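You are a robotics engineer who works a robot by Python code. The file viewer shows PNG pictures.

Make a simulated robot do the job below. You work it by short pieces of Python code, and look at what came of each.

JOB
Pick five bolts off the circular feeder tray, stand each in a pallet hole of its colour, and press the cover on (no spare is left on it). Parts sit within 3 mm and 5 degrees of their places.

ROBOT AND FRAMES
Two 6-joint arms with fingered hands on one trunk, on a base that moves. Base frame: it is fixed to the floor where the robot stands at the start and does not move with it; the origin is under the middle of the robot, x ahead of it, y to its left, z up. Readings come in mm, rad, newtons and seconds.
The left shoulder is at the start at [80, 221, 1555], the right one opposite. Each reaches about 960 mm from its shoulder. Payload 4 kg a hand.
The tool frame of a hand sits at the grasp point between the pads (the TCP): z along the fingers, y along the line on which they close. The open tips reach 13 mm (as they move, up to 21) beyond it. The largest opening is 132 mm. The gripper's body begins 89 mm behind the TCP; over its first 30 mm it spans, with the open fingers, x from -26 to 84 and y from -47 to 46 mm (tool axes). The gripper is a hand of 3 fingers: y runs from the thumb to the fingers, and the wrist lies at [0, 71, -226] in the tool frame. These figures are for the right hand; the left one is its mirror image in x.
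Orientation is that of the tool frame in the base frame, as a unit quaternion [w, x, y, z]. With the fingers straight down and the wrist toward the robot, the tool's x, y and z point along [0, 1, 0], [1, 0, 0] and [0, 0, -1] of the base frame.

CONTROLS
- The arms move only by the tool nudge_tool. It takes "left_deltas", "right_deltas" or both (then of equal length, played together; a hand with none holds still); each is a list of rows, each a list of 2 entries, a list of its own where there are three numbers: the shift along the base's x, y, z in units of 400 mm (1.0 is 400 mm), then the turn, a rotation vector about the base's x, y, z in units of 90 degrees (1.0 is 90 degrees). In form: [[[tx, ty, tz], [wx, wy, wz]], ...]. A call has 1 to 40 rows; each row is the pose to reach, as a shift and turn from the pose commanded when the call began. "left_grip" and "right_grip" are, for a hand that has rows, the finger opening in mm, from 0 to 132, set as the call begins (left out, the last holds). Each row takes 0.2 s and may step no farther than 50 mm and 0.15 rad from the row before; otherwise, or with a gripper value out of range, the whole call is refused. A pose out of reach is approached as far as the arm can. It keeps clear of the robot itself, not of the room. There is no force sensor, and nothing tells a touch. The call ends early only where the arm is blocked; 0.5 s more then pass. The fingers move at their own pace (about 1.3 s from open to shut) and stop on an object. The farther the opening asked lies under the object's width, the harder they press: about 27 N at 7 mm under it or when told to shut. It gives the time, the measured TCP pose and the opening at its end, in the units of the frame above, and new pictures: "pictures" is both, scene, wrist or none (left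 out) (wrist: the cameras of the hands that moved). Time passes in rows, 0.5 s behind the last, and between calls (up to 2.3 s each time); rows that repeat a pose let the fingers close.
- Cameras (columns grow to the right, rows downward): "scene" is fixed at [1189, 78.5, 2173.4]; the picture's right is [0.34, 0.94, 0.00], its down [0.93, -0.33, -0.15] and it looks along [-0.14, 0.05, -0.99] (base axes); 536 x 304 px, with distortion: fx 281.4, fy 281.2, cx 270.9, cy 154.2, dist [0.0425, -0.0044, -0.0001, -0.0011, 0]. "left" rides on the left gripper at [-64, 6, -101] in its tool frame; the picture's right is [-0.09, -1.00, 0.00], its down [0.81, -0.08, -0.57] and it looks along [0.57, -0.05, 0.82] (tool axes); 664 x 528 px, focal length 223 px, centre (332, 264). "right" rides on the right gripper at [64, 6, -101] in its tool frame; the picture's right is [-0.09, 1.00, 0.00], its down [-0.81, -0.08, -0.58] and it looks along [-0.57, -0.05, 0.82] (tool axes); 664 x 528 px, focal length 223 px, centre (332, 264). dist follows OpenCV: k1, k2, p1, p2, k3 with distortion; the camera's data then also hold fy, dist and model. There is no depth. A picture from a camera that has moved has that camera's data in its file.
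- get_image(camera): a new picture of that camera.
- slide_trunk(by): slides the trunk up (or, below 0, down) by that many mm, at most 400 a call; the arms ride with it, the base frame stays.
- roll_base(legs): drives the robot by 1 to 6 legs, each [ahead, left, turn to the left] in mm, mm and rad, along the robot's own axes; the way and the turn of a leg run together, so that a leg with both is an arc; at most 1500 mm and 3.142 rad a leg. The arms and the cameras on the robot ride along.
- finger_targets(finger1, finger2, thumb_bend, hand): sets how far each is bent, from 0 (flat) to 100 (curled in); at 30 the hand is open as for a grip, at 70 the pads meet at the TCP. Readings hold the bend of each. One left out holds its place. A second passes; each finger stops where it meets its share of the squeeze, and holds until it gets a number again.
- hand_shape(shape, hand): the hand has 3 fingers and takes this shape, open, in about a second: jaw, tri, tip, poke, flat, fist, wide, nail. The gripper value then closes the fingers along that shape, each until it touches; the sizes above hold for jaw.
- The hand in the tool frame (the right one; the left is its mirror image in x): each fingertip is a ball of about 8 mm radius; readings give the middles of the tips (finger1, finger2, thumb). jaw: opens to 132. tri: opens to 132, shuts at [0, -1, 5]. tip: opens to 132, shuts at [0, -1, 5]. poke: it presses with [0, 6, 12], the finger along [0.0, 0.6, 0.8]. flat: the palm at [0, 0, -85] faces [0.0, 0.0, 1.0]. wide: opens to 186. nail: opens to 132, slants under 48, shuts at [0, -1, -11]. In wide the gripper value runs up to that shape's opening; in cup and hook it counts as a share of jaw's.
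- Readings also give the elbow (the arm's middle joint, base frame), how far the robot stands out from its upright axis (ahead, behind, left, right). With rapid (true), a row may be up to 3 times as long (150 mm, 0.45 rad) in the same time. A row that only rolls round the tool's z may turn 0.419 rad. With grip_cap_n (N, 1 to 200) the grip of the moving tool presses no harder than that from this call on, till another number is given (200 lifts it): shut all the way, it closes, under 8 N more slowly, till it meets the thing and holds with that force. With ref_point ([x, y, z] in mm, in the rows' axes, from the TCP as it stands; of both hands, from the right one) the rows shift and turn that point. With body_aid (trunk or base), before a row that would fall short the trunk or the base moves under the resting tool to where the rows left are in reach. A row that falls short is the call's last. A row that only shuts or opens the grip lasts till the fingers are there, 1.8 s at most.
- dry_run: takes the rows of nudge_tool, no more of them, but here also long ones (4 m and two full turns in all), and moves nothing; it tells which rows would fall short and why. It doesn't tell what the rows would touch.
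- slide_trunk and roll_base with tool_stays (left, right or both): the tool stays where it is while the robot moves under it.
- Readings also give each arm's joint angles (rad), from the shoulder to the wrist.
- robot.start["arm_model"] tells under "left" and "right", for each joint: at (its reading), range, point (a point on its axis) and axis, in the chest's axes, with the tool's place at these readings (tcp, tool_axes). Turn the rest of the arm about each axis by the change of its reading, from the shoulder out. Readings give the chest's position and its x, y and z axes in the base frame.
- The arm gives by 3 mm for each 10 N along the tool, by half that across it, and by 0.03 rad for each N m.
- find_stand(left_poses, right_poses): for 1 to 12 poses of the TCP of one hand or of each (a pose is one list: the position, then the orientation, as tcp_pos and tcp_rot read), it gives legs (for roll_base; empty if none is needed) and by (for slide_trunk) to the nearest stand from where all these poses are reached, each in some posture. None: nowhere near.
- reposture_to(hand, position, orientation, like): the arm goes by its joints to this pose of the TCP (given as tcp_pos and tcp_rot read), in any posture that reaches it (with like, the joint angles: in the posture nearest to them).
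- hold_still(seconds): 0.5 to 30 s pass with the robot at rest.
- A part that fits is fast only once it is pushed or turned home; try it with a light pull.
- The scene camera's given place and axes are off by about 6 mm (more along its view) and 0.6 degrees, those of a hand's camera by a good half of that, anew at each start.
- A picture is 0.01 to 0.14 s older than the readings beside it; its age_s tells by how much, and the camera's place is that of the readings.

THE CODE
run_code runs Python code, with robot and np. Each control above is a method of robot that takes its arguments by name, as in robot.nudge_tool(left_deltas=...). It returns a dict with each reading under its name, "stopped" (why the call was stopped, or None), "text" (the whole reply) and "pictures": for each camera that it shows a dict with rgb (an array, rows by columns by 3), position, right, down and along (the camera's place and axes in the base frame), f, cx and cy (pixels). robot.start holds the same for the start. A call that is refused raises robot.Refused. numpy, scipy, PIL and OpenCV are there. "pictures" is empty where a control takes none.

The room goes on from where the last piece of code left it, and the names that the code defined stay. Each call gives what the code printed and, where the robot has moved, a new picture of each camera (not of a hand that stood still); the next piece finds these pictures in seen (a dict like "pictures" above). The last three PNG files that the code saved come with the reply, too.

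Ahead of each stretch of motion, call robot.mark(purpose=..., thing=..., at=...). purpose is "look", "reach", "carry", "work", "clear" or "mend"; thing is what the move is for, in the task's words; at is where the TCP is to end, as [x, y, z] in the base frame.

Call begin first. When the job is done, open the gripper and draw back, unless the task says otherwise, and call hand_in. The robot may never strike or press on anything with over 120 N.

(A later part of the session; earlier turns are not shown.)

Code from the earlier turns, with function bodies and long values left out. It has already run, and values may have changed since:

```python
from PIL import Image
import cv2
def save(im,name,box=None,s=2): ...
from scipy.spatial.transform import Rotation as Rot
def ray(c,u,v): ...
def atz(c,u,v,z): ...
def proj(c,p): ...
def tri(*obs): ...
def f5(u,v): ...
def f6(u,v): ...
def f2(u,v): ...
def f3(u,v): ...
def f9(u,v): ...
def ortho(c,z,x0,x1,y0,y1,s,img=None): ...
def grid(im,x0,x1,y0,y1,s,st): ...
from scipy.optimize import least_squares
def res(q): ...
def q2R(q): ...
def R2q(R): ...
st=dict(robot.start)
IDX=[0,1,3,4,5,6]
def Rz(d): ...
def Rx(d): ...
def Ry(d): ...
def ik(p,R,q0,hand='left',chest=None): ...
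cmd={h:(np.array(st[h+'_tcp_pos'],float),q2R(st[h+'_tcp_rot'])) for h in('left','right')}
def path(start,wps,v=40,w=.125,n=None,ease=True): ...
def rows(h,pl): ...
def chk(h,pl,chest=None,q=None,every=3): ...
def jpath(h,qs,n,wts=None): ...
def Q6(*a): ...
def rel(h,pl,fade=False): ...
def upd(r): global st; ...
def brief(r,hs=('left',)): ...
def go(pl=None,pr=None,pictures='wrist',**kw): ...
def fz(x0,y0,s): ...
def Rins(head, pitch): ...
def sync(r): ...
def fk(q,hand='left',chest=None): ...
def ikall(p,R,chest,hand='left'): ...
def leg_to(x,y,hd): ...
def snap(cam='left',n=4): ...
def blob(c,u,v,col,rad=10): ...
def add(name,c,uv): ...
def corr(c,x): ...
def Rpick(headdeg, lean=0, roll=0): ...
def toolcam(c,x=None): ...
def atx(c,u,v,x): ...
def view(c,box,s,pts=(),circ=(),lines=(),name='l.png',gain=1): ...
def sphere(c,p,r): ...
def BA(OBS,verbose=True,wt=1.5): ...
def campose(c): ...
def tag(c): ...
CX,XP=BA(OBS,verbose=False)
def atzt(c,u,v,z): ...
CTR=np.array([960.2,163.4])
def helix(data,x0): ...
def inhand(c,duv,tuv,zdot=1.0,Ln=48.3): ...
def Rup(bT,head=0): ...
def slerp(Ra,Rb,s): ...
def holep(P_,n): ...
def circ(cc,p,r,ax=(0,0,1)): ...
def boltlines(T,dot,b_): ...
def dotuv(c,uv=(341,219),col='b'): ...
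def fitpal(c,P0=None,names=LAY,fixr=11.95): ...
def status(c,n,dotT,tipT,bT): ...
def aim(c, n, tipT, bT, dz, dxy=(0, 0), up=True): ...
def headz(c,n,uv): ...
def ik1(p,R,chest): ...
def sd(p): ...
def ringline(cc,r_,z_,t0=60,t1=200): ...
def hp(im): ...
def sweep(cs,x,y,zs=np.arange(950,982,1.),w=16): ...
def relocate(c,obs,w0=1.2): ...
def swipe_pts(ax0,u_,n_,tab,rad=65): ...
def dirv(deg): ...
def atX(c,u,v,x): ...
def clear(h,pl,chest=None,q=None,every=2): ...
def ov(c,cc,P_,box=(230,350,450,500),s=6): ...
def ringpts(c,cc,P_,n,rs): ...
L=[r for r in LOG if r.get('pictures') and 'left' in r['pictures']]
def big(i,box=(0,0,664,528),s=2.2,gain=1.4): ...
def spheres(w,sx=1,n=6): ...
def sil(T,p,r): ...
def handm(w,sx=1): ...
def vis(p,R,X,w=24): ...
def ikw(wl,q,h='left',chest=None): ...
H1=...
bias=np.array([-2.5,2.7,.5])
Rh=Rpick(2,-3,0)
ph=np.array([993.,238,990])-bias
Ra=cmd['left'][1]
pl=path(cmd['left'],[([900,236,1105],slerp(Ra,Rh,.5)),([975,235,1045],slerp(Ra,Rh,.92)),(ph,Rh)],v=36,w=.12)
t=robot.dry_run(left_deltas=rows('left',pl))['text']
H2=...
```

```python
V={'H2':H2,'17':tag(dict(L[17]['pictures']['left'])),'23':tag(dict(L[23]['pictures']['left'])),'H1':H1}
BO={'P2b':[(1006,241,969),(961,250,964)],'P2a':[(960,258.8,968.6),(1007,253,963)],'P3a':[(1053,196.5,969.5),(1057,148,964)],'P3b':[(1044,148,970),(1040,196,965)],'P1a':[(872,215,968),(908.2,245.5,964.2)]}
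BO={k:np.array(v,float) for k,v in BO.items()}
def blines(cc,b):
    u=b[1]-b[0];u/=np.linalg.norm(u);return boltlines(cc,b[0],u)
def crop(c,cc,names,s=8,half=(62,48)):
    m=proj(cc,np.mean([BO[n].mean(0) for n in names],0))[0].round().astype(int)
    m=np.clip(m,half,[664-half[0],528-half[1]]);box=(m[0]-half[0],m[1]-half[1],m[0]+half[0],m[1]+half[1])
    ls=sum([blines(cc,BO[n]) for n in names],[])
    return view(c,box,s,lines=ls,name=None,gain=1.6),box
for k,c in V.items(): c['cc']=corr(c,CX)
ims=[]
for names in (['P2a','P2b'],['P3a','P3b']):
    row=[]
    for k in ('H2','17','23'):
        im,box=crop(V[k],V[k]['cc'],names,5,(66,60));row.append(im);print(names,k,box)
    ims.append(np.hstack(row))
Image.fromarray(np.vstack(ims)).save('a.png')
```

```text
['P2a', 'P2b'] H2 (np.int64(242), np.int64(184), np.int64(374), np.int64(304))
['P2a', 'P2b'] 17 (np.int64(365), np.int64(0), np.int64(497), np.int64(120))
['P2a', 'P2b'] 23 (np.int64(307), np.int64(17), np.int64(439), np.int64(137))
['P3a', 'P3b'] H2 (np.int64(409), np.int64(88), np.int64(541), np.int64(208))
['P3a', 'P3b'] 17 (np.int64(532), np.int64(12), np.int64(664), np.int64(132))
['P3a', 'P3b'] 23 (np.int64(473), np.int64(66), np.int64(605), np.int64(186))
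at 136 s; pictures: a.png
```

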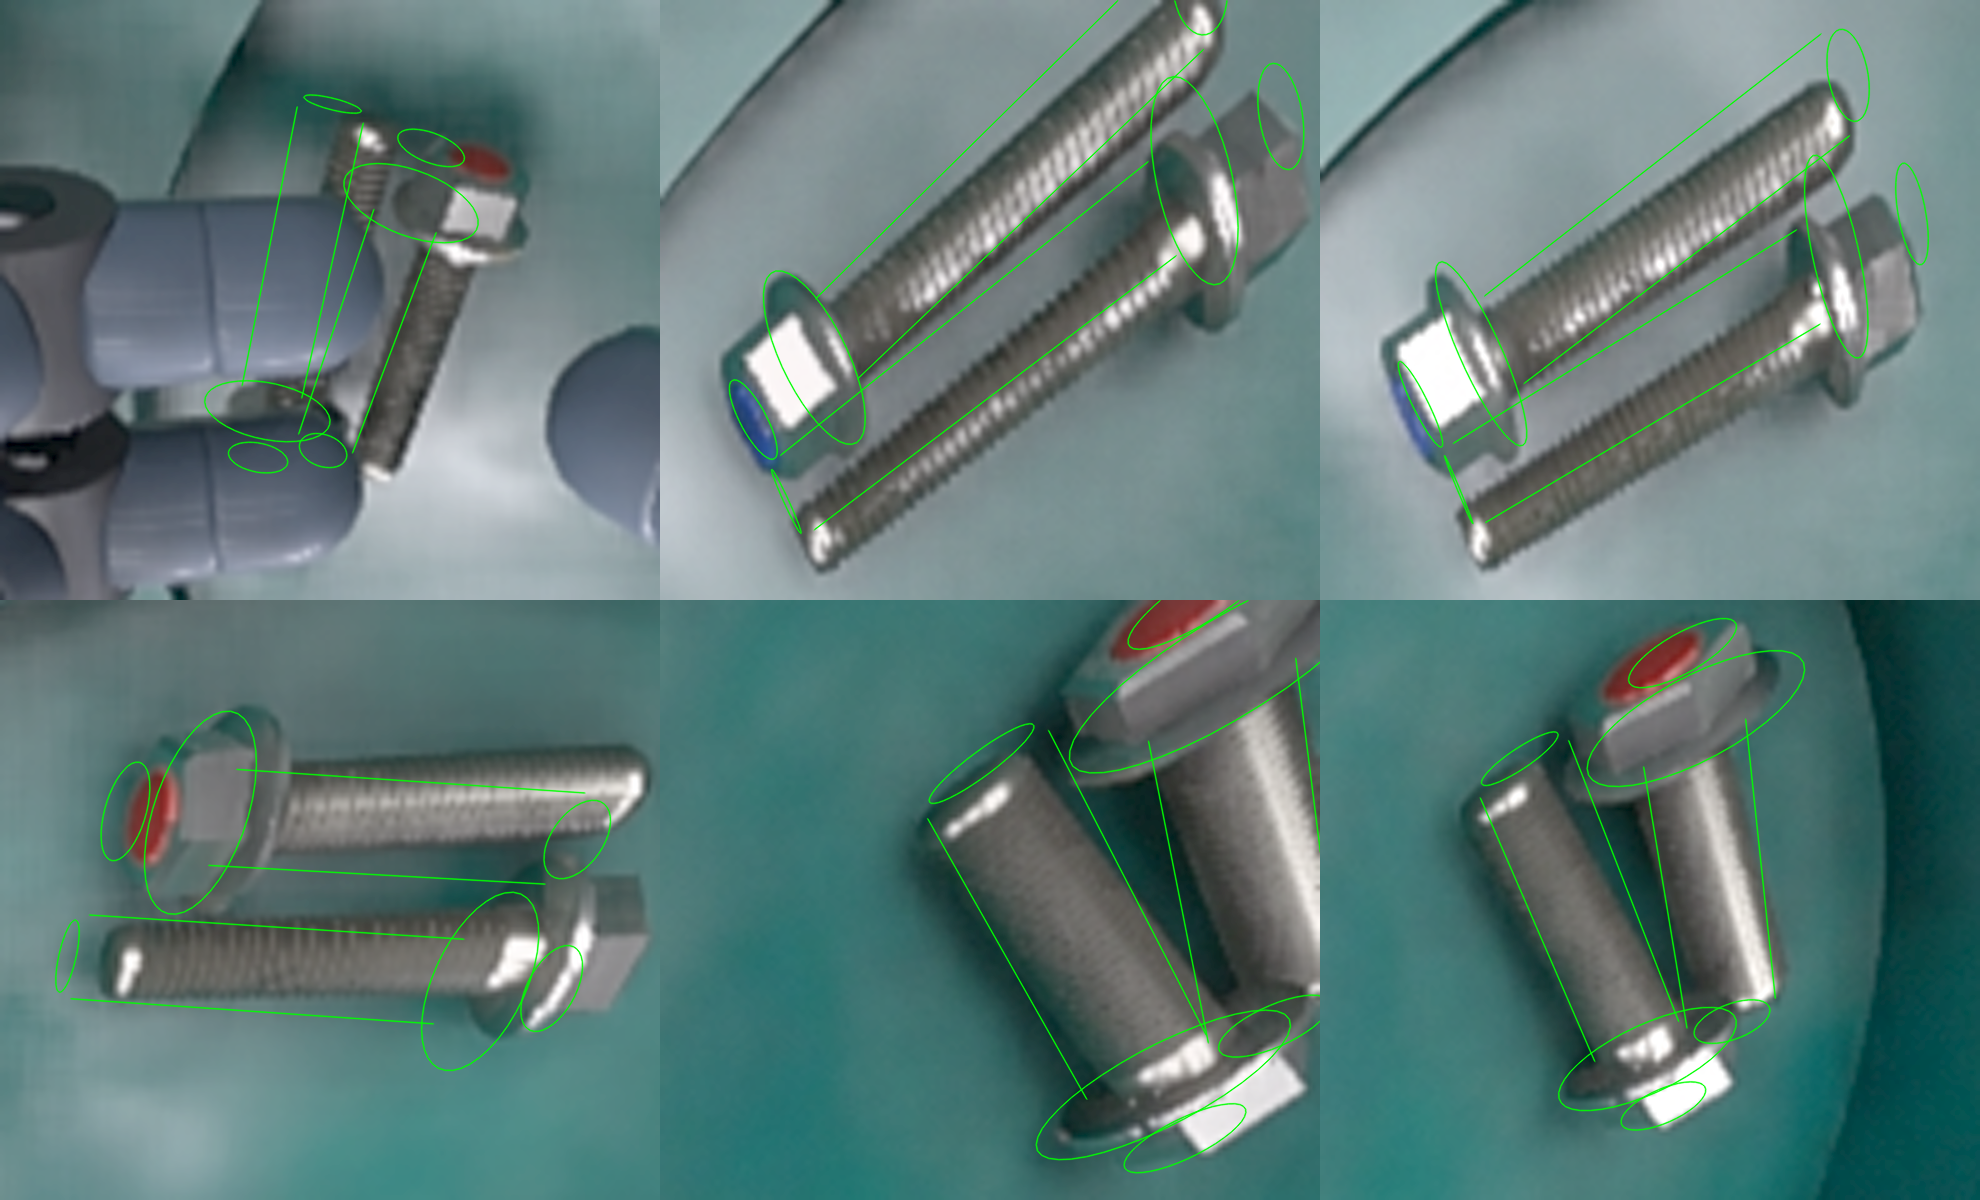

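```python
def tl(box,off,s=5): return lambda u,v:np.array([box[0]+(u-off[0]+.5)/s-.5,box[1]+(v-off[1]+.5)/s-.5])
t1,t2,t3=tl((242,184),(0,0)),tl((365,0),(660,0)),tl((307,17),(1320,0));t4,t5,t6=tl((409,88),(0,600)),tl((532,12),(660,600)),tl((473,66),(1320,600))
th=tl((268,118),(0,0),10)
OB=[('H2','P2b',0,t1(481,161)),('H2','P2b',48.3,t1(380,463)),('H2','P2a',48.3,t1(361,126)),
('17','P2a',0,t2(752,428)),('17','P2b',48.3,t2(806,545)),('17','P2b',7.8,t2(1201,229)),
('23','P2a',0,t3(1412,418)),('23','P2b',48.3,t3(1468,543)),('23','P2b',7.8,t3(1829,305)),('23','P2a',48.3,t3(1835,120)),('23','P2a',7.8,t3(1478,362)),
('H2','P3a',0,t4(152,817)),('H2','P3a',48.3,t4(617,784)),('H2','P3b',48.3,t4(110,961)),('H2','P3b',7.8,t4(535,947)),('H2','P3a',7.8,t4(225,808)),
('17','P3b',48.3,t5(970,790)),('17','P3b',7.8,t5(1165,1065)),
('23','P3a',0,t6(1651,665)),('23','P3b',48.3,t6(1500,790)),('23','P3b',7.8,t6(1648,1056)),('23','P3a',7.8,t6(1672,725)),('23','P3a',48.3,t6(1748,988)),
('H1','P2a',0,th(393,1023)),('H1','P3a',0,th(753,612)),('H1','P3b',48.3,th(768,688)),('H1','P2b',48.3,th(480,1052))]
def fitbolts(OB,ref,names,pitch=5.5):
    cs=[k for k in dict.fromkeys(o[0] for o in OB) if k!=ref]
    def unpack(x):
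        B={};C={ref:V[ref]['cc']}
        for i,n in enumerate(names):
            y=x[5*i:5*i+5];u=np.r_[dirv(y[3]+180)[:2]*np.cos(np.radians(y[4])),-np.sin(np.radians(y[4]))];B[n]=(y[:3],u)
        for i,k in enumerate(cs):
            y=x[5*len(names)+6*i:][:6];e=dict(V[k]['cc']);e['position']=e['position']+y[:3];Rv=Rot.from_rotvec(y[3:]*.001).as_matrix()
            for a_ in('right','down','along'): e[a_]=Rv@e[a_]
            C[k]=e
        return B,C
    def f(x):
        B,C=unpack(x);r_=[(proj(C[k],B[n][0]+s*B[n][1])[0]-uv)/.6 for k,n,s,uv in OB]
        return np.r_[np.concatenate(r_),(x[5*len(names):].reshape(-1,6)/[1.8,1.8,1.8,4,4,4]).ravel(),(x[4:5*len(names):5]-pitch)/3]
    x0=np.r_[np.concatenate([np.r_[BO[n][0],np.degrees(np.arctan2(*(BO[n][0]-BO[n][1])[1::-1])),pitch] for n in names]),np.zeros(6*len(cs))]
    s=least_squares(f,x0,loss='soft_l1');B,C=unpack(s.x)
    print('res',(np.linalg.norm(s.fun[:2*len(OB)].reshape(-1,2),axis=1)*.6).round(1));print('cams',cs,s.x[5*len(names):].reshape(-1,6).round(1))
    for i,n in enumerate(names):
        BO[n]=np.array([B[n][0],B[n][0]+48.3*B[n][1]]);print(n,s.x[5*i:5*i+5].round(1),'tip',BO[n][1].round(1),'r',np.linalg.norm(BO[n][:,:2]-CTR,axis=1).round(1))
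    return C
CC=fitbolts(OB,'H2',['P2a','P2b','P3a','P3b'])
print('nut',tri((CC['17'],1051/2.2-.27,463/2.2-.27),(CC['23'],907/2.2-.27,509/2.2-.27),(CC['H1'],*th(998,1010))))
```

```text
res [0.5 0.5 1.6 0.2 0.6 0.8 0.4 1.3 1.1 0.5 1.9 0.6 0.4 1.1 1.5 0.6 0.4 0.9 0.5 0.3 0.8 0.3 0.4 0.7 0.3 0.4 0.2]
cams ['17', '23', 'H1'] [[-0.6 -1.4  1.2 -8.2 -0.4 -0.9]
 [ 0.2 -2.8  1.8 -0.1 -1.   3.3]
 [ 2.5 -0.5  1.2 -0.3 -3.5 -1.3]]
P2a [958.9 255.9 970.8 171.    8.2] tip [1006.1  248.4  964. ] r [92.5 96.6]
P2b [1005.2  235.4  969.7   -8.7    6.9] tip [957.8 242.6 963.9] r [84.9 79.2]
P3a [1053.   193.7  968.7  101.     6.8] tip [1062.2  146.6  962.9] r [ 97.6 103.3]
P3b [1048.5  142.8  968.2  -80.1    5. ] tip [1040.2  190.2  963.9] r [90.6 84.4]
nut (array([960. , 160.5, 974.6]), [0.3, 0.3, 0.1])
at 136 s; pictures: none, as the robot has not moved
```

```python
C0=np.array([960.,160.5])
s22=lambda pts:[((u+.5)/2.2-.5,(v+.5)/2.2-.5) for u,v in pts]
E={('H2',0):s22([(610,510),(640,425),(700,340),(800,250),(900,192),(1000,155),(1100,136),(1200,138),(1300,156),(1400,197),(1455,243)]),
('23',0):s22([(548,420),(560,320),(600,215),(680,100),(780,15),(1330,130),(1358,250),(1345,380),(1290,510)]),
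('17',0):s22([(680,400),(700,280),(760,150),(880,5),(700,520)]),
('H1',0):[th(*p) for p in [(275,1000),(320,830),(400,700),(560,575),(760,505),(960,483),(1150,505),(1245,525)]],
('H2',1):s22([(425,500),(440,400),(490,280),(560,160),(640,60),(700,5),(480,780),(560,850),(700,908),(850,930)]),
('23',1):s22([(368,320),(385,170),(425,10),(375,450),(405,540),(680,778),(800,795)]),
('17',1):s22([(550,400),(555,280),(590,130),(635,10),(622,630),(720,720),(850,765),(960,772)]),
('H1',1):[th(*p) for p in [(62,900),(100,690),(200,520),(350,380),(555,270),(800,212),(1000,205)]]}
def spir(x,turn,th_):
    ph=(90-th_)/360+turn;r_=x[0]+x[1]*ph+x[6]*turn;t=np.radians(th_)
    return np.c_[x[4]+r_*np.cos(t),x[5]+r_*np.sin(t),x[2]+x[3]*ph+x[7]*turn]
TH=np.arange(-80,230,.5)
def fsp(x):
    out=[]
    for (k,turn),pts in E.items():
        P=spir(x,turn,TH);cc=CC[k];ok=(P-cc['position'])@cc['along']>20;uv=proj(cc,P[ok])
        for p in pts:
            i=np.clip(np.argmin(np.linalg.norm(uv-p,axis=1)),1,len(uv)-2);t=uv[i+1]-uv[i-1];t/=np.linalg.norm(t);d=p-uv[i];out.append(d[0]*t[1]-d[1]*t[0])
    return np.r_[out,(x[4:6]-C0)/2,x[6:8]/3]
s=least_squares(fsp,[112,30,968,35,960,160.5,0,0],loss='soft_l1');SP=s.x;print(SP.round(1),s.fun.round(1))
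for t_ in (150,137,120,90,70,30,15,0): print(t_,[np.r_[np.linalg.norm(spir(SP,k,np.array([t_]))[0,:2]-C0),spir(SP,k,np.array([t_]))[0,2]].round(1) for k in(0,1)])
ls=[proj(CC['H2'],spir(SP,k,np.arange(*a_))) for k,a_ in((0,(-40,170,2)),(1,(20,220,2)))]+sum([blines(CC['H2'],b) for b in BO.values()],[])
view(H2,(100,0,664,480),2.6,lines=ls,gain=1.6)
```

```text
[115.   27.  965.8  41.6 959.7 159.7   0.3  -1.9] [ 3.2  1.4  1.   0.3  0.  -0.   0.3  2.3  2.3 -0.4 -1.3 -0.9 -1.5 -2.4 -3.6 -3.7  4.   1.1 -2.  -3.8 -0.6 -1.4 -1.1  1.6  0.2  0.1  0.4 -0.   0.   0.5  0.4
  0.6  0.3  0.4 -2.4 -1.9 -3.  -2.9 -0.3 -5.5 -2.6  1.   0.1  1.4  2.7  0.5 -1.5 -0.5  1.3 -0.7  1.   2.2  5.7  8.9 -0.4 -0.1  0.3 -1.2  0.4  1.1  1.9  2.3
  2.2  2.5  2.8 -0.2 -0.4  0.1 -0.6]
150 [array([110.4, 958.9]), array([137.8, 998.5])]
137 [array([111.2, 960.4]), array([ 138.6, 1000. ])]
120 [array([112.3, 962.3]), array([ 139.6, 1002. ])]
90 [array([114.2, 965.8]), array([ 141.6, 1005.5])]
70 [array([115.7, 968.1]), array([ 143. , 1007.8])]
30 [array([118.8, 972.7]), array([ 146.2, 1012.4])]
15 [array([120.1, 974.5]), array([ 147.4, 1014.1])]
0 [array([121.4, 976.2]), array([ 148.8, 1015.9])]
at 136 s; pictures: l.png
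```

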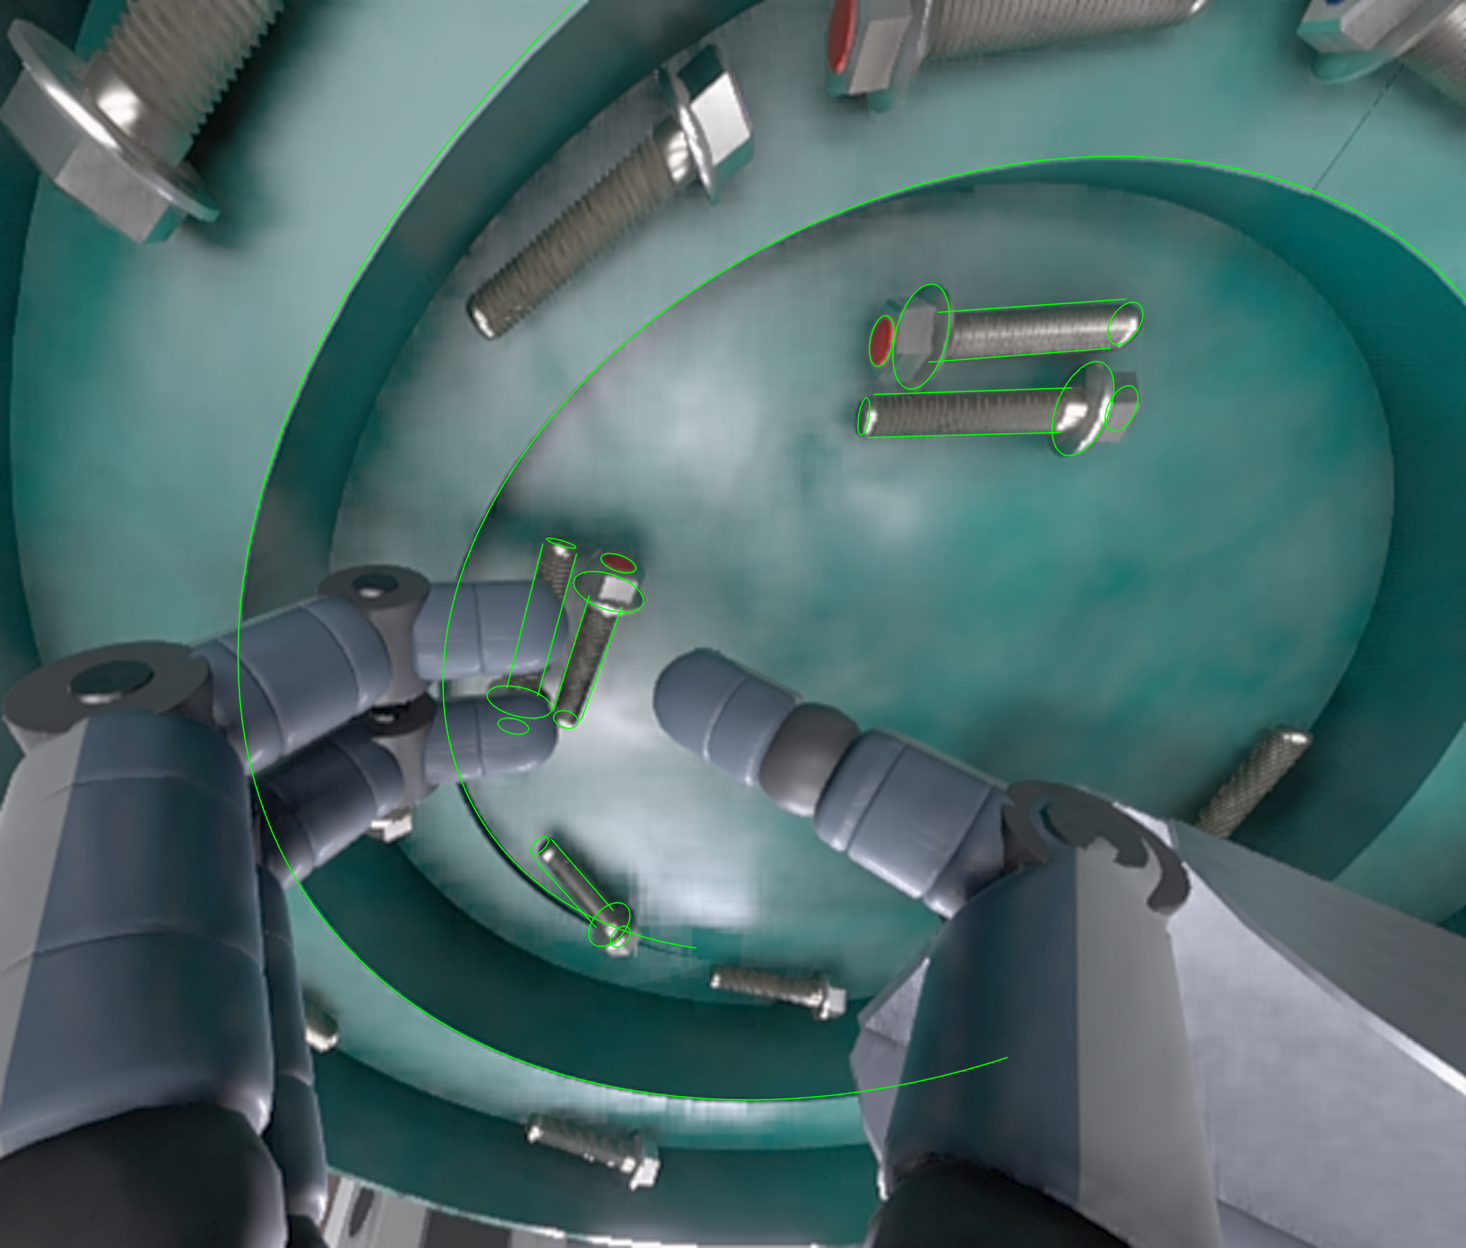

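```python
print('NE',tri((CC['17'],*s22([(1277,492)])[0]),(CC['23'],*s22([(1078,557)])[0]),(CC['H1'],*th(1138,732))))
print('NW',tri((CC['23'],*s22([(787,692)])[0]),(CC['H2'],*s22([(940,890)])[0])),tri((CC['H1'],290+730/8-.4,225+108/8-.4),(CC['23'],*s22([(787,692)])[0])))
print('E wall',tri((CC['17'],*s22([(1308,539)])[0]),(CC['23'],*s22([(1100,602)])[0]),(CC['H1'],*th(1225,720))))
print('P1a',atz(CC['H1'],290+203/8-.4,225+203/8-.4,963),atz(CC['H1'],290+370/8-.4,225+372/8-.4,968),tri((CC['H1'],290+200/8-.4,225+200/8-.4),(CC['23'],*s22([(603,402)])[0]),(CC['H2'],*s22([(683,716)])[0])))
print('S1',tri((CC['H1'],290+597/8-.4,225+497/8-.4),(CC['H2'],*s22([(823,827)])[0])))
```

```text
NE (array([ 986.2,  143.4, 1009.8]), [0.9, 0.4, 1.2])
NW (array([ 905.3,  163.3, 1018.5]), [0.0, 0.0]) (array([ 900.4,  155.6, 1009.2]), [1.6, 1.6])
E wall (array([ 984.5,  131.6, 1015.6]), [1.2, 0.9, 2.2])
P1a [907.64 243.3  963.  ] [870.37 214.22 968.  ] (array([907.9, 243.5, 963.6]), [0.4, 0.3, 0.1])
S1 (array([847.8, 175.7, 965.3]), [0.2, 0.2])
at 136 s; pictures: none, as the robot has not moved
```

```python
BO['P1a']=np.array([[870.4,214.2,968],[907.9,243.5,963.4]]);BO['S1']=np.array([[850,127.5,969],[847.8,175.7,963.]])
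cw,ce=np.array([899,156,1007.]),np.array([986.5,143.4,1009.]);cs=np.array([-.14,-.97,.2])
CH=[cw+(ce-cw)*a_+cs*b_ for a_ in np.linspace(0,1,45) for b_ in range(0,100,4)]
for e_,o_ in((cw,-3),(ce,6)):
    for b_ in range(o_,120,2):
        top=48 if b_-o_>35 else 13+np.sqrt(35**2-(35-(b_-o_))**2)
        CH+=[e_+cs*b_+[0,0,z_] for z_ in np.arange(0,top,2)]
from scipy.spatial import cKDTree
CH=cKDTree(np.array(CH))
def floorz(p): 
    r_=np.linalg.norm(np.atleast_2d(p)[:,:2]-C0,axis=1);return np.interp(r_,[0,55,88,120],[969.5,964.2,960.3,957])
def boltd(b,P):
    u=(b[1]-b[0])/np.linalg.norm(b[1]-b[0]);s=(P-b[0])@u;rr=np.linalg.norm(P-b[0]-s[:,None]*u,axis=1)
    cyl=lambda a,c,r_:np.hypot(np.maximum(np.maximum(a-s,s-c),0),np.maximum(rr-r_,0))
    return np.minimum(np.minimum(cyl(0,7,7.1),cyl(6.5,8.3,8.35)),cyl(8,48.3,4))
def bowlclear(p,R,w,bolts,verbose=True,skip=()):
    P,Rr,nm=spheres(w);P=P@R.T+p;d={}
    d['floor']=P[:,2]-floorz(P)-Rr;d['chute']=CH.query(P)[0]-Rr
    r_=np.linalg.norm(P[:,:2]-C0,axis=1);t=np.degrees(np.arctan2(P[:,1]-C0[1],P[:,0]-C0[0]));t=np.where(t<-100,t+360,t)
    for k in(0,1):
        S=spir(SP,k,t);d['trk%d'%k]=np.hypot(np.maximum(np.linalg.norm(S[:,:2]-C0,axis=1)-r_,0),np.maximum(P[:,2]-S[:,2],0))-Rr
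    d['wall']=np.hypot(np.maximum(175-r_,0),np.maximum(P[:,2]-1030,0))-Rr
    d['nut']=np.hypot(np.maximum(r_-8,0),np.maximum(P[:,2]-975,0))-Rr
    for n,b in bolts.items(): d[n]=boltd(b,P)-Rr
    s=' '.join('%s %.1f(%s)'%(k,v.min(),nm[v.argmin()]) for k,v in d.items() if v.min()<9 and k not in skip)
    if verbose: print('  ',np.round(p,1),s)
    return {k:v.min() for k,v in d.items()}
def lying(s15,face):
    u=-np.r_[dirv(face)[:2],0];f=np.r_[s15,0]-7.2*u;t=np.r_[s15,0]+33*u
    f[2]=floorz(f)[0]+8.3;t[2]=floorz(t)[0]+4;u=(t-f)/np.linalg.norm(t-f);return np.array([f-7.8*u,f+40.5*u])
def ballsT(w): return [ch[0][0] for ch in handm(w)]
def onfloor(b,w,lat2,h2,yawoff,dlean=0,h_th=None,s2=27.3):
    # pose with finger2's ball lat2 beside the axis (finger side), h2 over the floor; finger1 dlean higher; thumb h_th over the floor
    u=b[1]-b[0];face=np.degrees(np.arctan2(-u[1],-u[0]));u=u/np.linalg.norm(u);n=np.r_[dirv(face+90)[:2],0]
    t=b[0]+s2*u+lat2*n;t[2]=floorz(t)[0]+h2;B=np.array(ballsT(w));h_th=h2+.5 if h_th is None else h_th
    def f(x):
        R=Rpick(face+yawoff,*x);P=(B-B[1])@R.T+t;hh=P[:,2]-floorz(P);return [hh[0]-h2-dlean,hh[2]-h_th]
    x=least_squares(f,[0,0]).x;R=Rpick(face+yawoff,*x);return t-R@B[1],R,(round(face+yawoff,1),*x.round(1))
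b0=BO['P2b'];others={k:v for k,v in BO.items() if k!='P2b'}
print('start');p,R,a_=onfloor(b0,16,7,17.3,13,1,h_th=15);print(a_);bowlclear(p,R,16,BO)
for s15,face in [((987,210),-9),((988,208),5),((990,208),15),((990,205),25),((988,204),15),((992,205),35)]:
    b=lying(s15,face);p,R,a_=onfloor(b,16,12.3,8,7,.5);print(s15,face,a_);bowlclear(p,R,16,{**others,'me':b})
```

```text
start
(np.float64(4.3), np.float64(0.0), np.float64(-1.8))
   [992.6 232.2 966.5] floor 6.5(th0.0) trk0 8.2(f10.5) trk1 4.1(f11.8) P2b -0.5(f10.0) P2a -0.5(f20.2)
(987, 210) -9 (np.float64(-2.0), np.float64(1.4), np.float64(3.2))
   [988.1 207.6 960.9] floor 0.0(f20.0) chute -0.9(th2.0) P2a 0.0(f21.0) me -0.4(f10.0)
(988, 208) 5 (np.float64(12.0), np.float64(2.7), np.float64(2.1))
   [989.3 206.1 961. ] floor 0.0(f20.0) chute 8.1(th2.0) P2a 0.8(f21.0) me -0.4(f10.0)
(990, 208) 15 (np.float64(22.0), np.float64(3.6), np.float64(1.2))
   [991.3 206.4 960.8] floor -0.0(th0.0) P2a 0.9(f11.0) me -0.5(f10.0)
(990, 205) 25 (np.float64(32.0), np.float64(4.1), np.float64(0.0))
   [991.4 203.8 961. ] floor 0.0(f20.0) P2a 3.2(f11.0) me -0.5(f10.0)
(988, 204) 15 (np.float64(22.0), np.float64(3.5), np.float64(1.0))
   [989.3 202.5 961.3] floor 0.0(f20.0) P2a 3.2(f11.0) me -0.5(f10.0)
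(992, 205) 35 (np.float64(42.0), np.float64(4.6), np.float64(-1.0))
   [993.3 204.1 960.9] floor -0.0(th0.0) P2a 4.6(f11.0) me -0.5(f10.0)
at 136 s; pictures: none, as the robot has not moved
```

```python
def tocmd(c,p,R):
    pw=c.get('pw',c['tcp']);return p+(cmd['left'][0]-pw),R@c['R'].T@cmd['left'][1]
print(H2['tcp'],st['left_tcp_pos'])
p,R,a_=onfloor(b0,16,7.2,17.0,13,1.5,h_th=15.5);print(a_);bowlclear(p,R,16,BO)
pc,Rc=tocmd(H2,p,R)
pl=[(pc+[0,0,14],slerp(cmd['left'][1],Rc,.6)),(pc+[0,0,6],Rc),(pc+[0,0,2],Rc),(pc+[0,0,.5],Rc)]
robot.mark(purpose='reach',thing='red bolt',at=p.round().tolist())
r=go(pl=pl)
c=tag(snap('left',8));H3=c;c['cc']=corr(c,CX)
view(c,(240,170,420,330),6,name='l.png',gain=1.6,lines=blines(c['cc'],BO['P2b'])+blines(c['cc'],BO['P2a']))
```

```text
[993.08 236.81 989.47] [992.0, 238.7, 988.3]
(np.float64(4.3), np.float64(-1.2), np.float64(-0.8))
   [992.9 232.2 966.7] floor 7.0(th0.0) trk0 8.1(f10.5) trk1 3.5(f11.8) P2b -0.2(f10.0) P2a -0.9(f20.2)
t 136.9 stopped None chest [117.6, 253.4, 1325.0] [112.8, 256.3, -0.545]
left [991.7 231.1 965.7] err [-3.6  0.4 -1.5] rot err deg [-0.29 -0.09 -0.15] w 15.9 q [0.398, 1.072, 0.0, 0.658, 0.668, -1.543, 1.827] tips [[-12.0, 15.1, -11.9], [11.5, 16.5, -11.1], [-0.5, -17.5, -12.4]]
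at 137 s; pictures: scene, left, l.png
```

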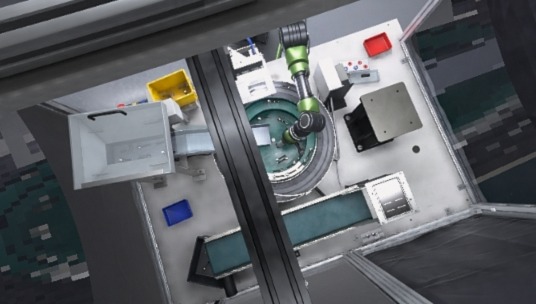

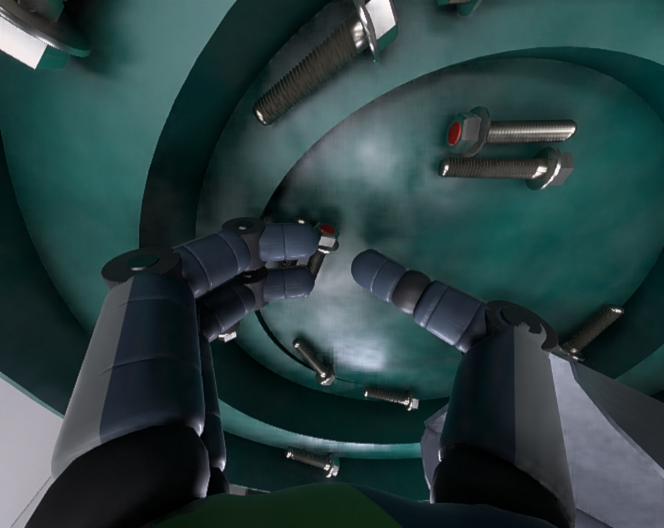

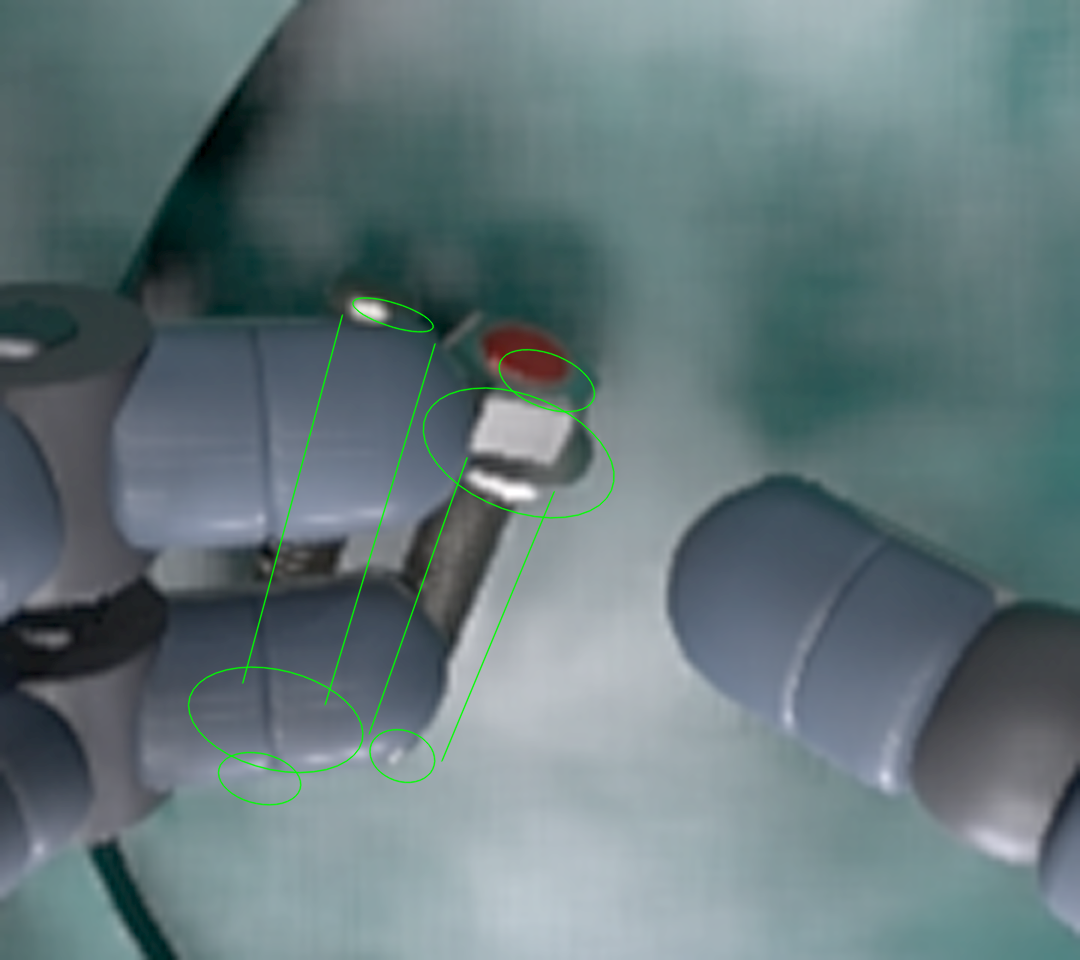

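```python
def along(n,s): b=BO[n];return b[0]+s*(b[1]-b[0])/np.linalg.norm(b[1]-b[0])
def match(ref,rc,c,cc,X,half=9,rad=9,up=3):
    uv=proj(cc,X)[0]
    if not(half+rad<uv[0]<663-half-rad and half+rad<uv[1]<527-half-rad): return None
    g_=np.arange(-half*up,half*up+1)/up;U,W_=np.meshgrid(uv[0]+g_,uv[1]+g_)
    d=((U-cc['cx'])/cc['f'])[...,None]*cc['right']+((W_-cc['cy'])/cc['f'])[...,None]*cc['down']+cc['along']
    P=cc['position']+d*((X[2]-cc['position'][2])/d[...,2])[...,None];q=proj(rc,P.reshape(-1,3)).reshape(*U.shape,2).astype(np.float32)
    tp=cv2.remap(ref['rgb'],q[...,0],q[...,1],cv2.INTER_CUBIC)
    g2=np.arange(-(half+rad)*up,(half+rad)*up+1)/up;U2,W2=np.meshgrid(uv[0]+g2,uv[1]+g2)
    im=cv2.remap(c['rgb'],U2.astype(np.float32),W2.astype(np.float32),cv2.INTER_CUBIC)
    f_=lambda a:np.sqrt(np.minimum(a,150).astype(np.float32))
    m=cv2.matchTemplate(f_(im),f_(tp),cv2.TM_CCOEFF_NORMED);j,i=np.unravel_index(m.argmax(),m.shape)
    return uv+np.array([i,j])/up-rad,m.max()
def reloc(c,LM,ref=None,thr=.75):
    ref=ref or H2;cc=corr(c,CX);obs=[]
    for n,X in LM.items():
        m=match(ref,ref['cc'],c,cc,X)
        if m and m[1]>thr: obs.append((n,X,m[0],m[1]))
    def cam(x):
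        e=dict(cc);e['position']=cc['position']+x[:3];Rv=Rot.from_rotvec(x[3:]*.001).as_matrix()
        for k in('right','down','along'): e[k]=Rv@cc[k]
        return e,Rv
    s=least_squares(lambda x:np.r_[np.concatenate([(proj(cam(x)[0],X)[0]-uv)/.4 for _,X,uv,_ in obs]),x[:3]/2,x[3:]/3],np.zeros(6),loss='soft_l1')
    print('shift',s.x.round(1),[(o[0],round(float(o[3]),2),round(float(e),1)) for o,e in zip(obs,np.linalg.norm(s.fun[:-6].reshape(-1,2),axis=1)*.4)])
    c['cc'],Rv=cam(s.x);c['Rw']=Rv@c['R'];c['pw']=c['cc']['position']+Rv@(c['tcp']-cc['position']);return c['pw']
LM={'3a0':along('P3a',0),'3aT':along('P3a',46),'3bT':along('P3b',46),'3bF':along('P3b',8),'1aT':along('P1a',47),'1aF':along('P1a',6),'s1T':along('S1',47),'s1F':along('S1',6)}
print(reloc(H3,LM),'wanted',p)
bowlclear(H3['pw'],H3['Rw'],16,BO)
Pb=np.array(ballsT(16))@H3['Rw'].T+H3['pw'];u=(b0[1]-b0[0])/48.3;n_=np.r_[dirv(81.3)[:2],0]
for x in Pb: print('s %.1f lat %.1f h %.1f'%((x-b0[0])@u,(x-b0[0])@n_,x[2]-floorz(x)[0]))
view(H3,(240,170,420,330),6,name='l.png',gain=1.6,lines=blines(H3['cc'],BO['P2b'])+blines(H3['cc'],BO['P2a']))
```

```text
shift [-0.8 -2.1  1.7  0.9 -0.7 -1.1] [('3a0', 0.94, 0.1), ('3aT', 0.96, 0.1), ('3bT', 0.97, 0.2), ('3bF', 0.95, 0.2), ('1aT', 0.91, 0.6), ('1aF', 0.9, 0.2), ('s1T', 0.87, 0.3), ('s1F', 0.94, 0.0)]
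[992.42 230.66 967.47] wanted [992.86 232.23 966.7 ]
   [992.4 230.7 967.5] floor 7.6(th0.0) trk1 5.0(f11.8) P2b -1.0(f10.0) P2a 0.2(f20.2)
s 2.7 lat 11.0 h 19.0
s 26.0 lat 5.7 h 17.6
s 7.2 lat -23.3 h 16.1
at 137 s; pictures: l.png
```

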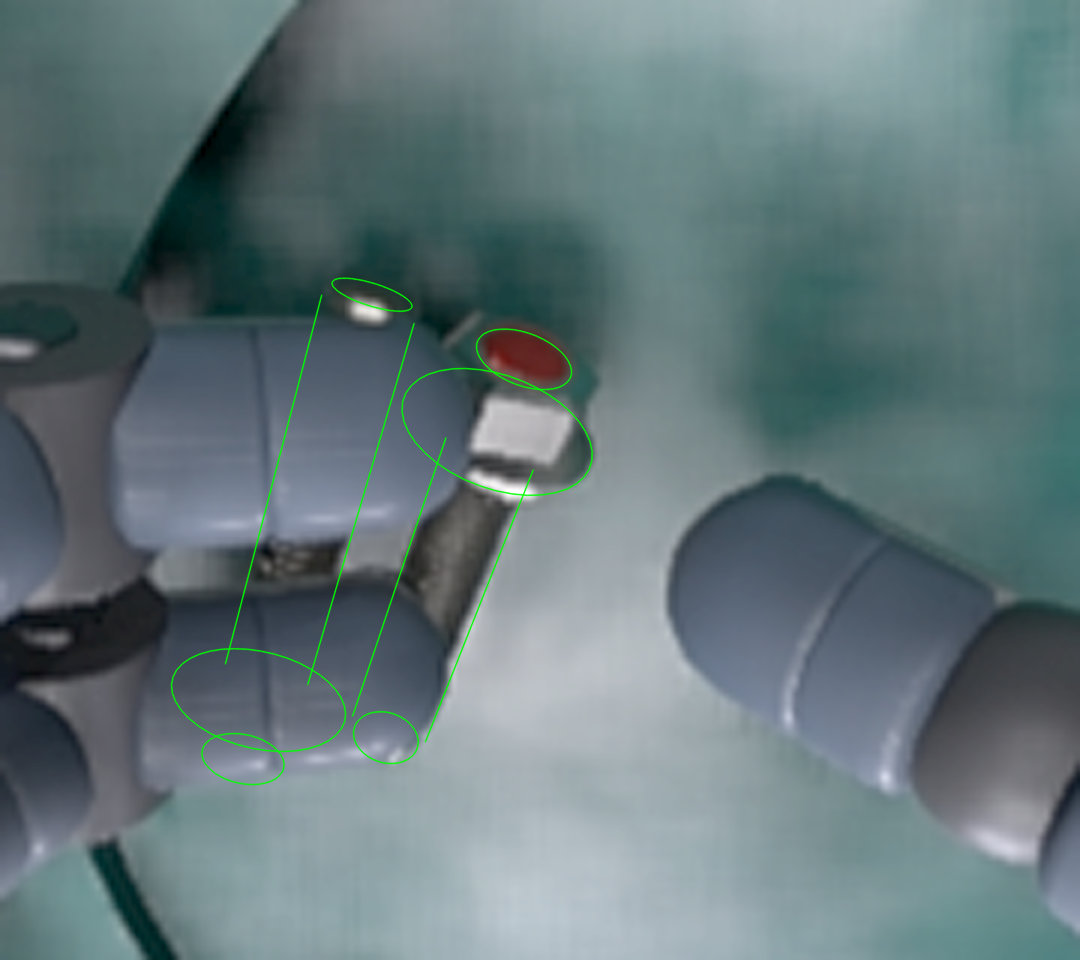

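```python
def rakepath(b0,D,dface,side=1,n=60):
    u=b0[1]-b0[0];f0=np.degrees(np.arctan2(-u[1],-u[0]));p=(b0[0]+15*u/np.linalg.norm(u))[:2];out=[(0,p.copy(),f0)]
    for i in range(n):
        p=p+D/n*dirv(f0+dface*(i+.5)/n-90*side)[:2];out.append((D*(i+1)/n,p.copy(),f0+dface*(i+1)/n))
    return lambda d:out[int(round(np.clip(d/D,0,1)*n))][1:]
rp=rakepath(b0,35,24);pl=[]
for x in (1.5,4.5,9,14,19,23.5,27,28.8):
    h2=max(17.2-.33*x,9.6);lat=np.sqrt(144-(h2-6.8)**2);d=x+lat-5.7;s15,face=rp(d);b=lying(s15,face);k=(17.2-h2)/7.6
    p,R,a_=onfloor(b,16,lat,h2,13-6*k,1.4,h_th=16-6*k,s2=26.5);print(x,round(d,1),a_,end='');bowlclear(p,R,16,{**others,'me':b});pl.append(tocmd(H3,p,R))
robot.mark(purpose='work',thing='red bolt',at=p.round().tolist())
r=go(pl=pl)
c=tag(snap('left',8));H4=c;print(reloc(c,LM),'wanted',p)
view(c,(240,170,420,330),6,name='l.png',gain=1.6,lines=blines(c['cc'],b)+blines(c['cc'],BO['P2a']))
```

```text
1.5 2.6 (np.float64(5.5), np.float64(-0.7), np.float64(-0.1))   [993.2 229.2 966.8] floor 7.1(th0.0) trk0 8.7(f10.7) trk1 5.1(f12.0) P2a 0.2(f20.2) me -0.7(f10.0)
4.5 6.8 (np.float64(8.0), np.float64(-0.3), np.float64(0.1))   [993.  225.8 966.3] floor 6.3(th0.0) trk1 7.7(f12.0) P2a 1.1(f20.3) me -0.5(f10.0)
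9 12.7 (np.float64(10.8), np.float64(0.2), np.float64(0.3))   [992.7 221.2 965.4] floor 5.2(th0.0) P2a 0.3(f20.8) me -0.4(f10.0)
14 18.8 (np.float64(13.5), np.float64(0.6), np.float64(0.5))   [992.8 216.3 964.4] floor 3.9(th0.0) P2a -0.4(f21.0) me -0.4(f10.0)
19 24.6 (np.float64(16.2), np.float64(1.0), np.float64(0.5))   [993.1 211.1 963.3] floor 2.6(th0.0) P2a 1.1(f21.0) me -0.5(f10.0)
23.5 29.5 (np.float64(18.7), np.float64(1.4), np.float64(0.4))   [993.8 206.2 962.5] floor 1.5(th0.0) P2a 4.1(f11.0) me -0.6(f10.0)
27 33.0 (np.float64(21.1), np.float64(1.7), np.float64(-0.2))   [994.6 203.  962.7] floor 1.5(th0.0) P2a 5.8(f11.0) me -0.6(f10.0)
28.8 34.8 (np.float64(22.3), np.float64(1.8), np.float64(-0.5))   [995.  201.4 962.8] floor 1.5(th0.0) P2a 6.8(f11.0) me -0.6(f10.0)
t 138.9 stopped None chest [117.4, 254.6, 1324.2] [112.8, 256.3, -0.545]
left [998.1 204.8 967.8] err [0.3 3.4 5.2] rot err deg [-0.1  -0.42 -0.06] w 15.8 q [0.353, 1.065, 0.0, 0.674, 0.588, -1.367, 2.152] tips [[-12.4, 16.8, -10.8], [11.5, 16.5, -11.1], [-0.5, -17.5, -12.4]]
shift [-0.4 -2.2 -0.4  0.6 -0.2 -1.6] [('3a0', 0.95, 0.5), ('3aT', 0.97, 0.2), ('3bT', 0.97, 0.5), ('3bF', 0.94, 0.1), ('1aF', 0.87, 0.3), ('s1T', 0.87, 0.1), ('s1F', 0.91, 0.3)]
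[996.71 201.56 967.58] wanted [994.99 201.36 962.81]
at 139 s; pictures: scene, left, l.png
```

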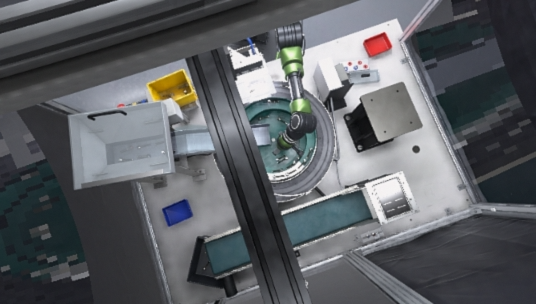

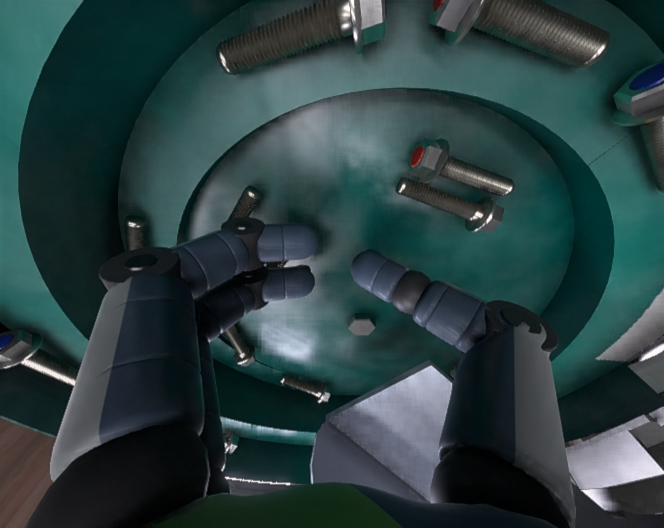

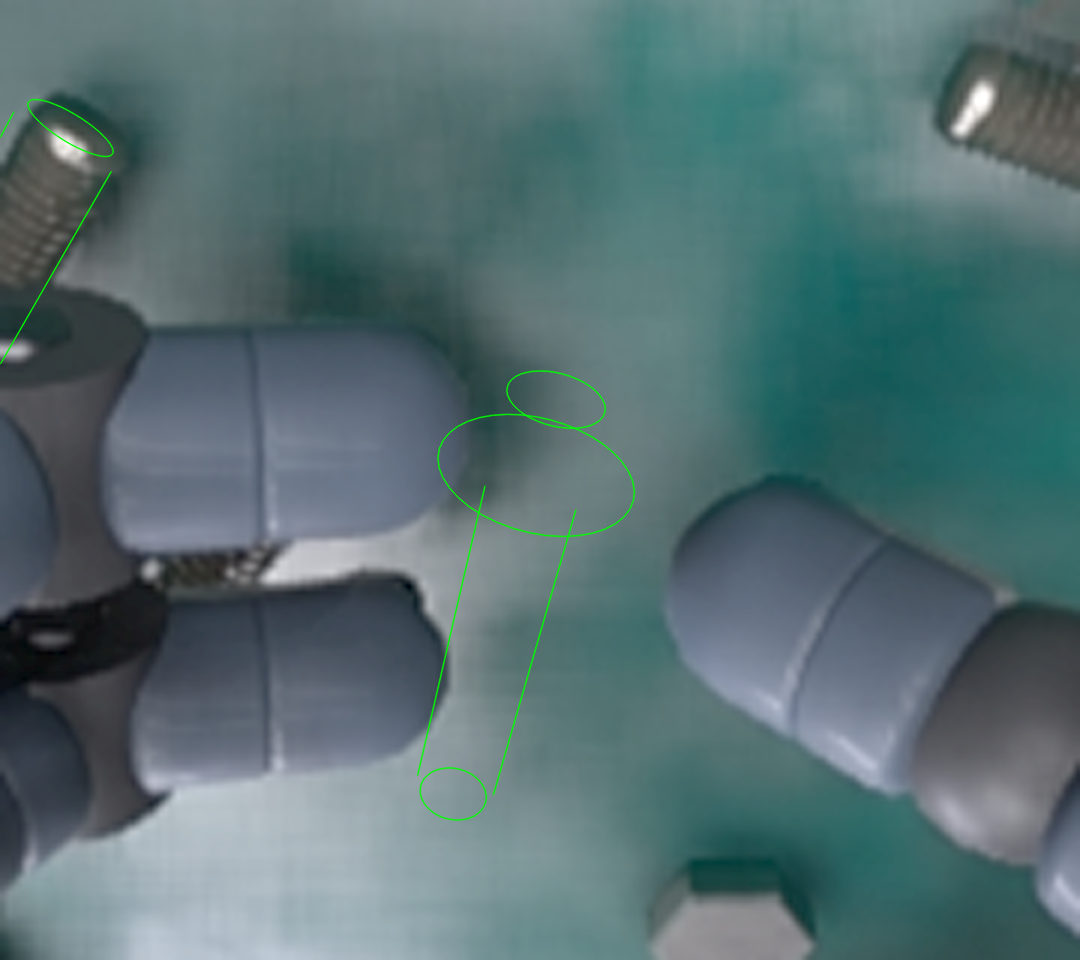

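```python
X=atz(H4['cc'],275.8,265,969);print(X,'moved',(X-b0[0])@n_,'s',(X-b0[0])@u)
bb=lying((990,224),-5);p,R,a_=onfloor(bb,16,15,28,10,1.4,h_th=27,s2=26.5);bowlclear(p,R,16,{**others,'me':bb})
off=cmd['left'][0]-np.array([994.99,201.36,962.81]);print(off)
p0,Ra=cmd['left'];Rc=R@H3['R'].T@LOGR if False else R
pl=[(p0+[0,0,7],Ra),(p0+[0,0,15],Ra),((p0+p+off)/2+[0,0,10],slerp(Ra,Rc,.45)),(p+off+[0,0,1],slerp(Ra,Rc,.9)),(p+off,Rc)]
robot.mark(purpose='mend',thing='red bolt',at=p.round().tolist())
r=go(pl=pl)
c=tag(snap('left',8));H5=c;print(reloc(c,LM),'wanted',p)
view(c,(240,170,420,330),6,name='l.png',gain=1.6,lines=blines(c['cc'],BO['P2a']))
```

```text
[974.86 224.63 969.  ] moved -15.20455869994196 s 28.277112541693313
   [993.3 225.6 978.5] me 8.3(th0.0)
[ 2.86  0.05 -0.24]
t 140.5 stopped None chest [117.6, 253.6, 1325.0] [112.8, 256.3, -0.545]
left [994.5 229.1 978.1] err [-1.7  3.5 -0.2] rot err deg [-0.08  0.04 -0.07] w 16.2 q [0.396, 1.093, 0.0, 0.646, 0.677, -1.545, 1.854] tips [[-12.4, 16.8, -10.8], [11.5, 16.5, -11.1], [-0.5, -17.5, -12.4]]
shift [-0.2 -1.7 -0.5  0.9 -1.9 -0.7] [('3a0', 0.97, 0.4), ('3aT', 0.98, 0.1), ('3bT', 0.97, 0.3), ('3bF', 0.98, 0.2), ('1aT', 0.94, 0.4), ('1aF', 0.93, 0.2), ('s1T', 0.91, 0.2), ('s1F', 0.97, 0.2)]
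[994.16 225.77 979.09] wanted [993.32 225.58 978.53]
at 142 s; pictures: scene, left, l.png
```

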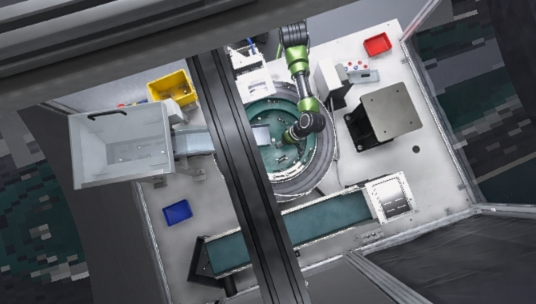

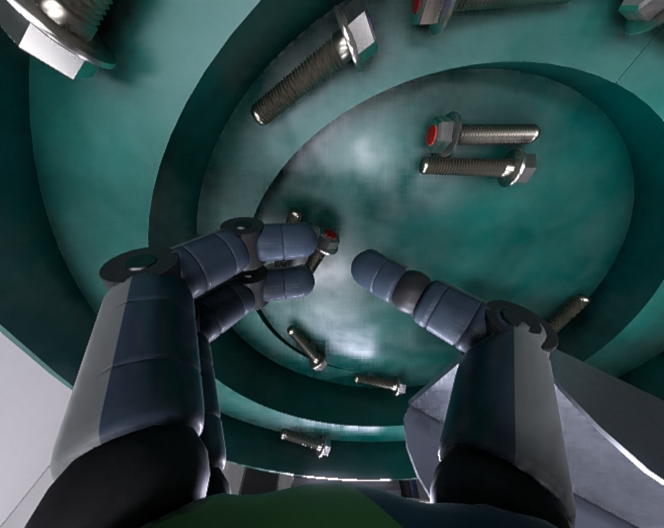

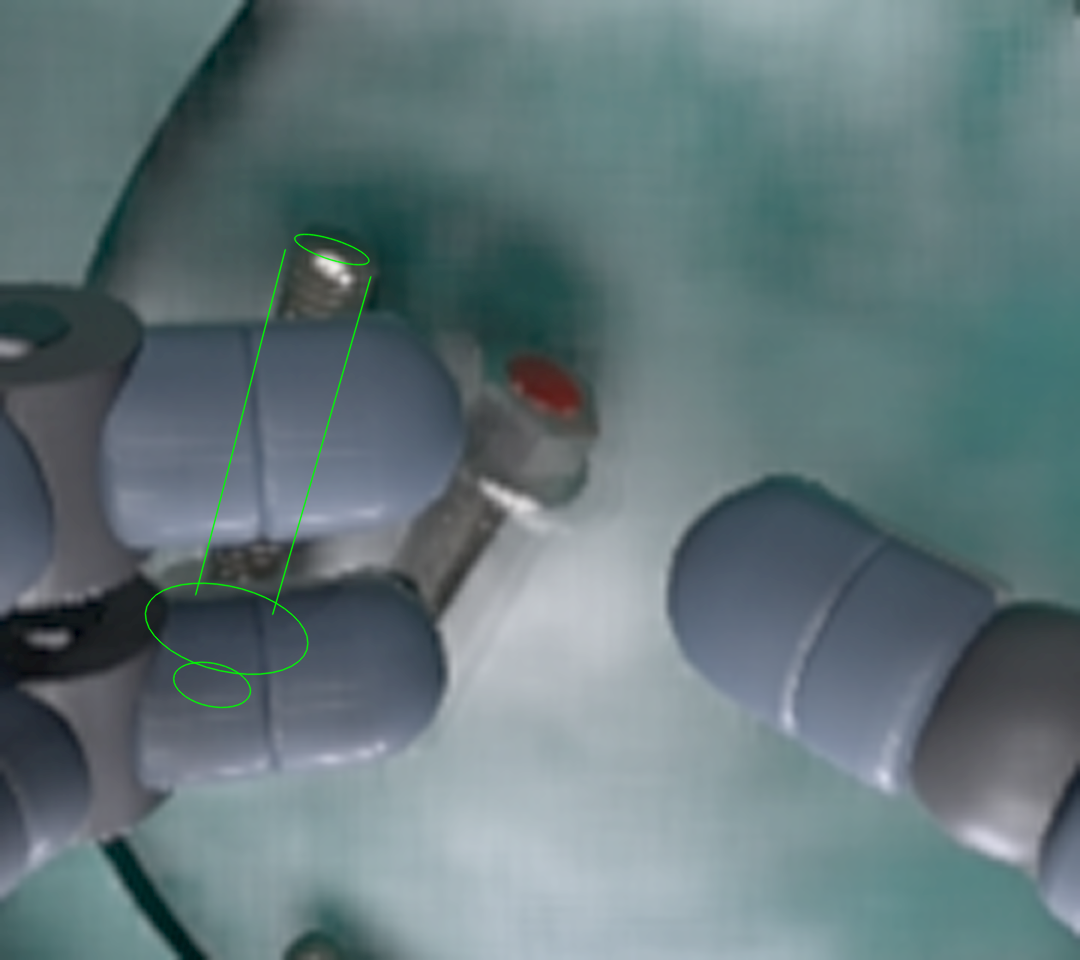

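```python
c=tag(snap('left',8));H5=c;print(reloc(c,LM))
def f6_(u,v,box=(240,170),s=6): return (box[0]+(u+.5)/s-.5,box[1]+(v+.5)/s-.5)
d_=atz(c['cc'],*dotuv(c,f6_(545,387),'r'),971);print(d_,floorz(d_))
view(c,(270,195,370,315),9,name='l.png',gain=1.7,lines=blines(c['cc'],BO['P2a']))
```

```text
shift [-0.2 -1.7 -0.5  0.9 -1.9 -0.7] [('3a0', 0.97, 0.4), ('3aT', 0.98, 0.1), ('3bT', 0.96, 0.3), ('3bF', 0.98, 0.2), ('1aT', 0.94, 0.4), ('1aF', 0.93, 0.2), ('s1T', 0.91, 0.2), ('s1F', 0.97, 0.2)]
[994.16 225.77 979.09]
[999.52 227.83 971.  ] [961.47]
at 142 s; pictures: l.png
```

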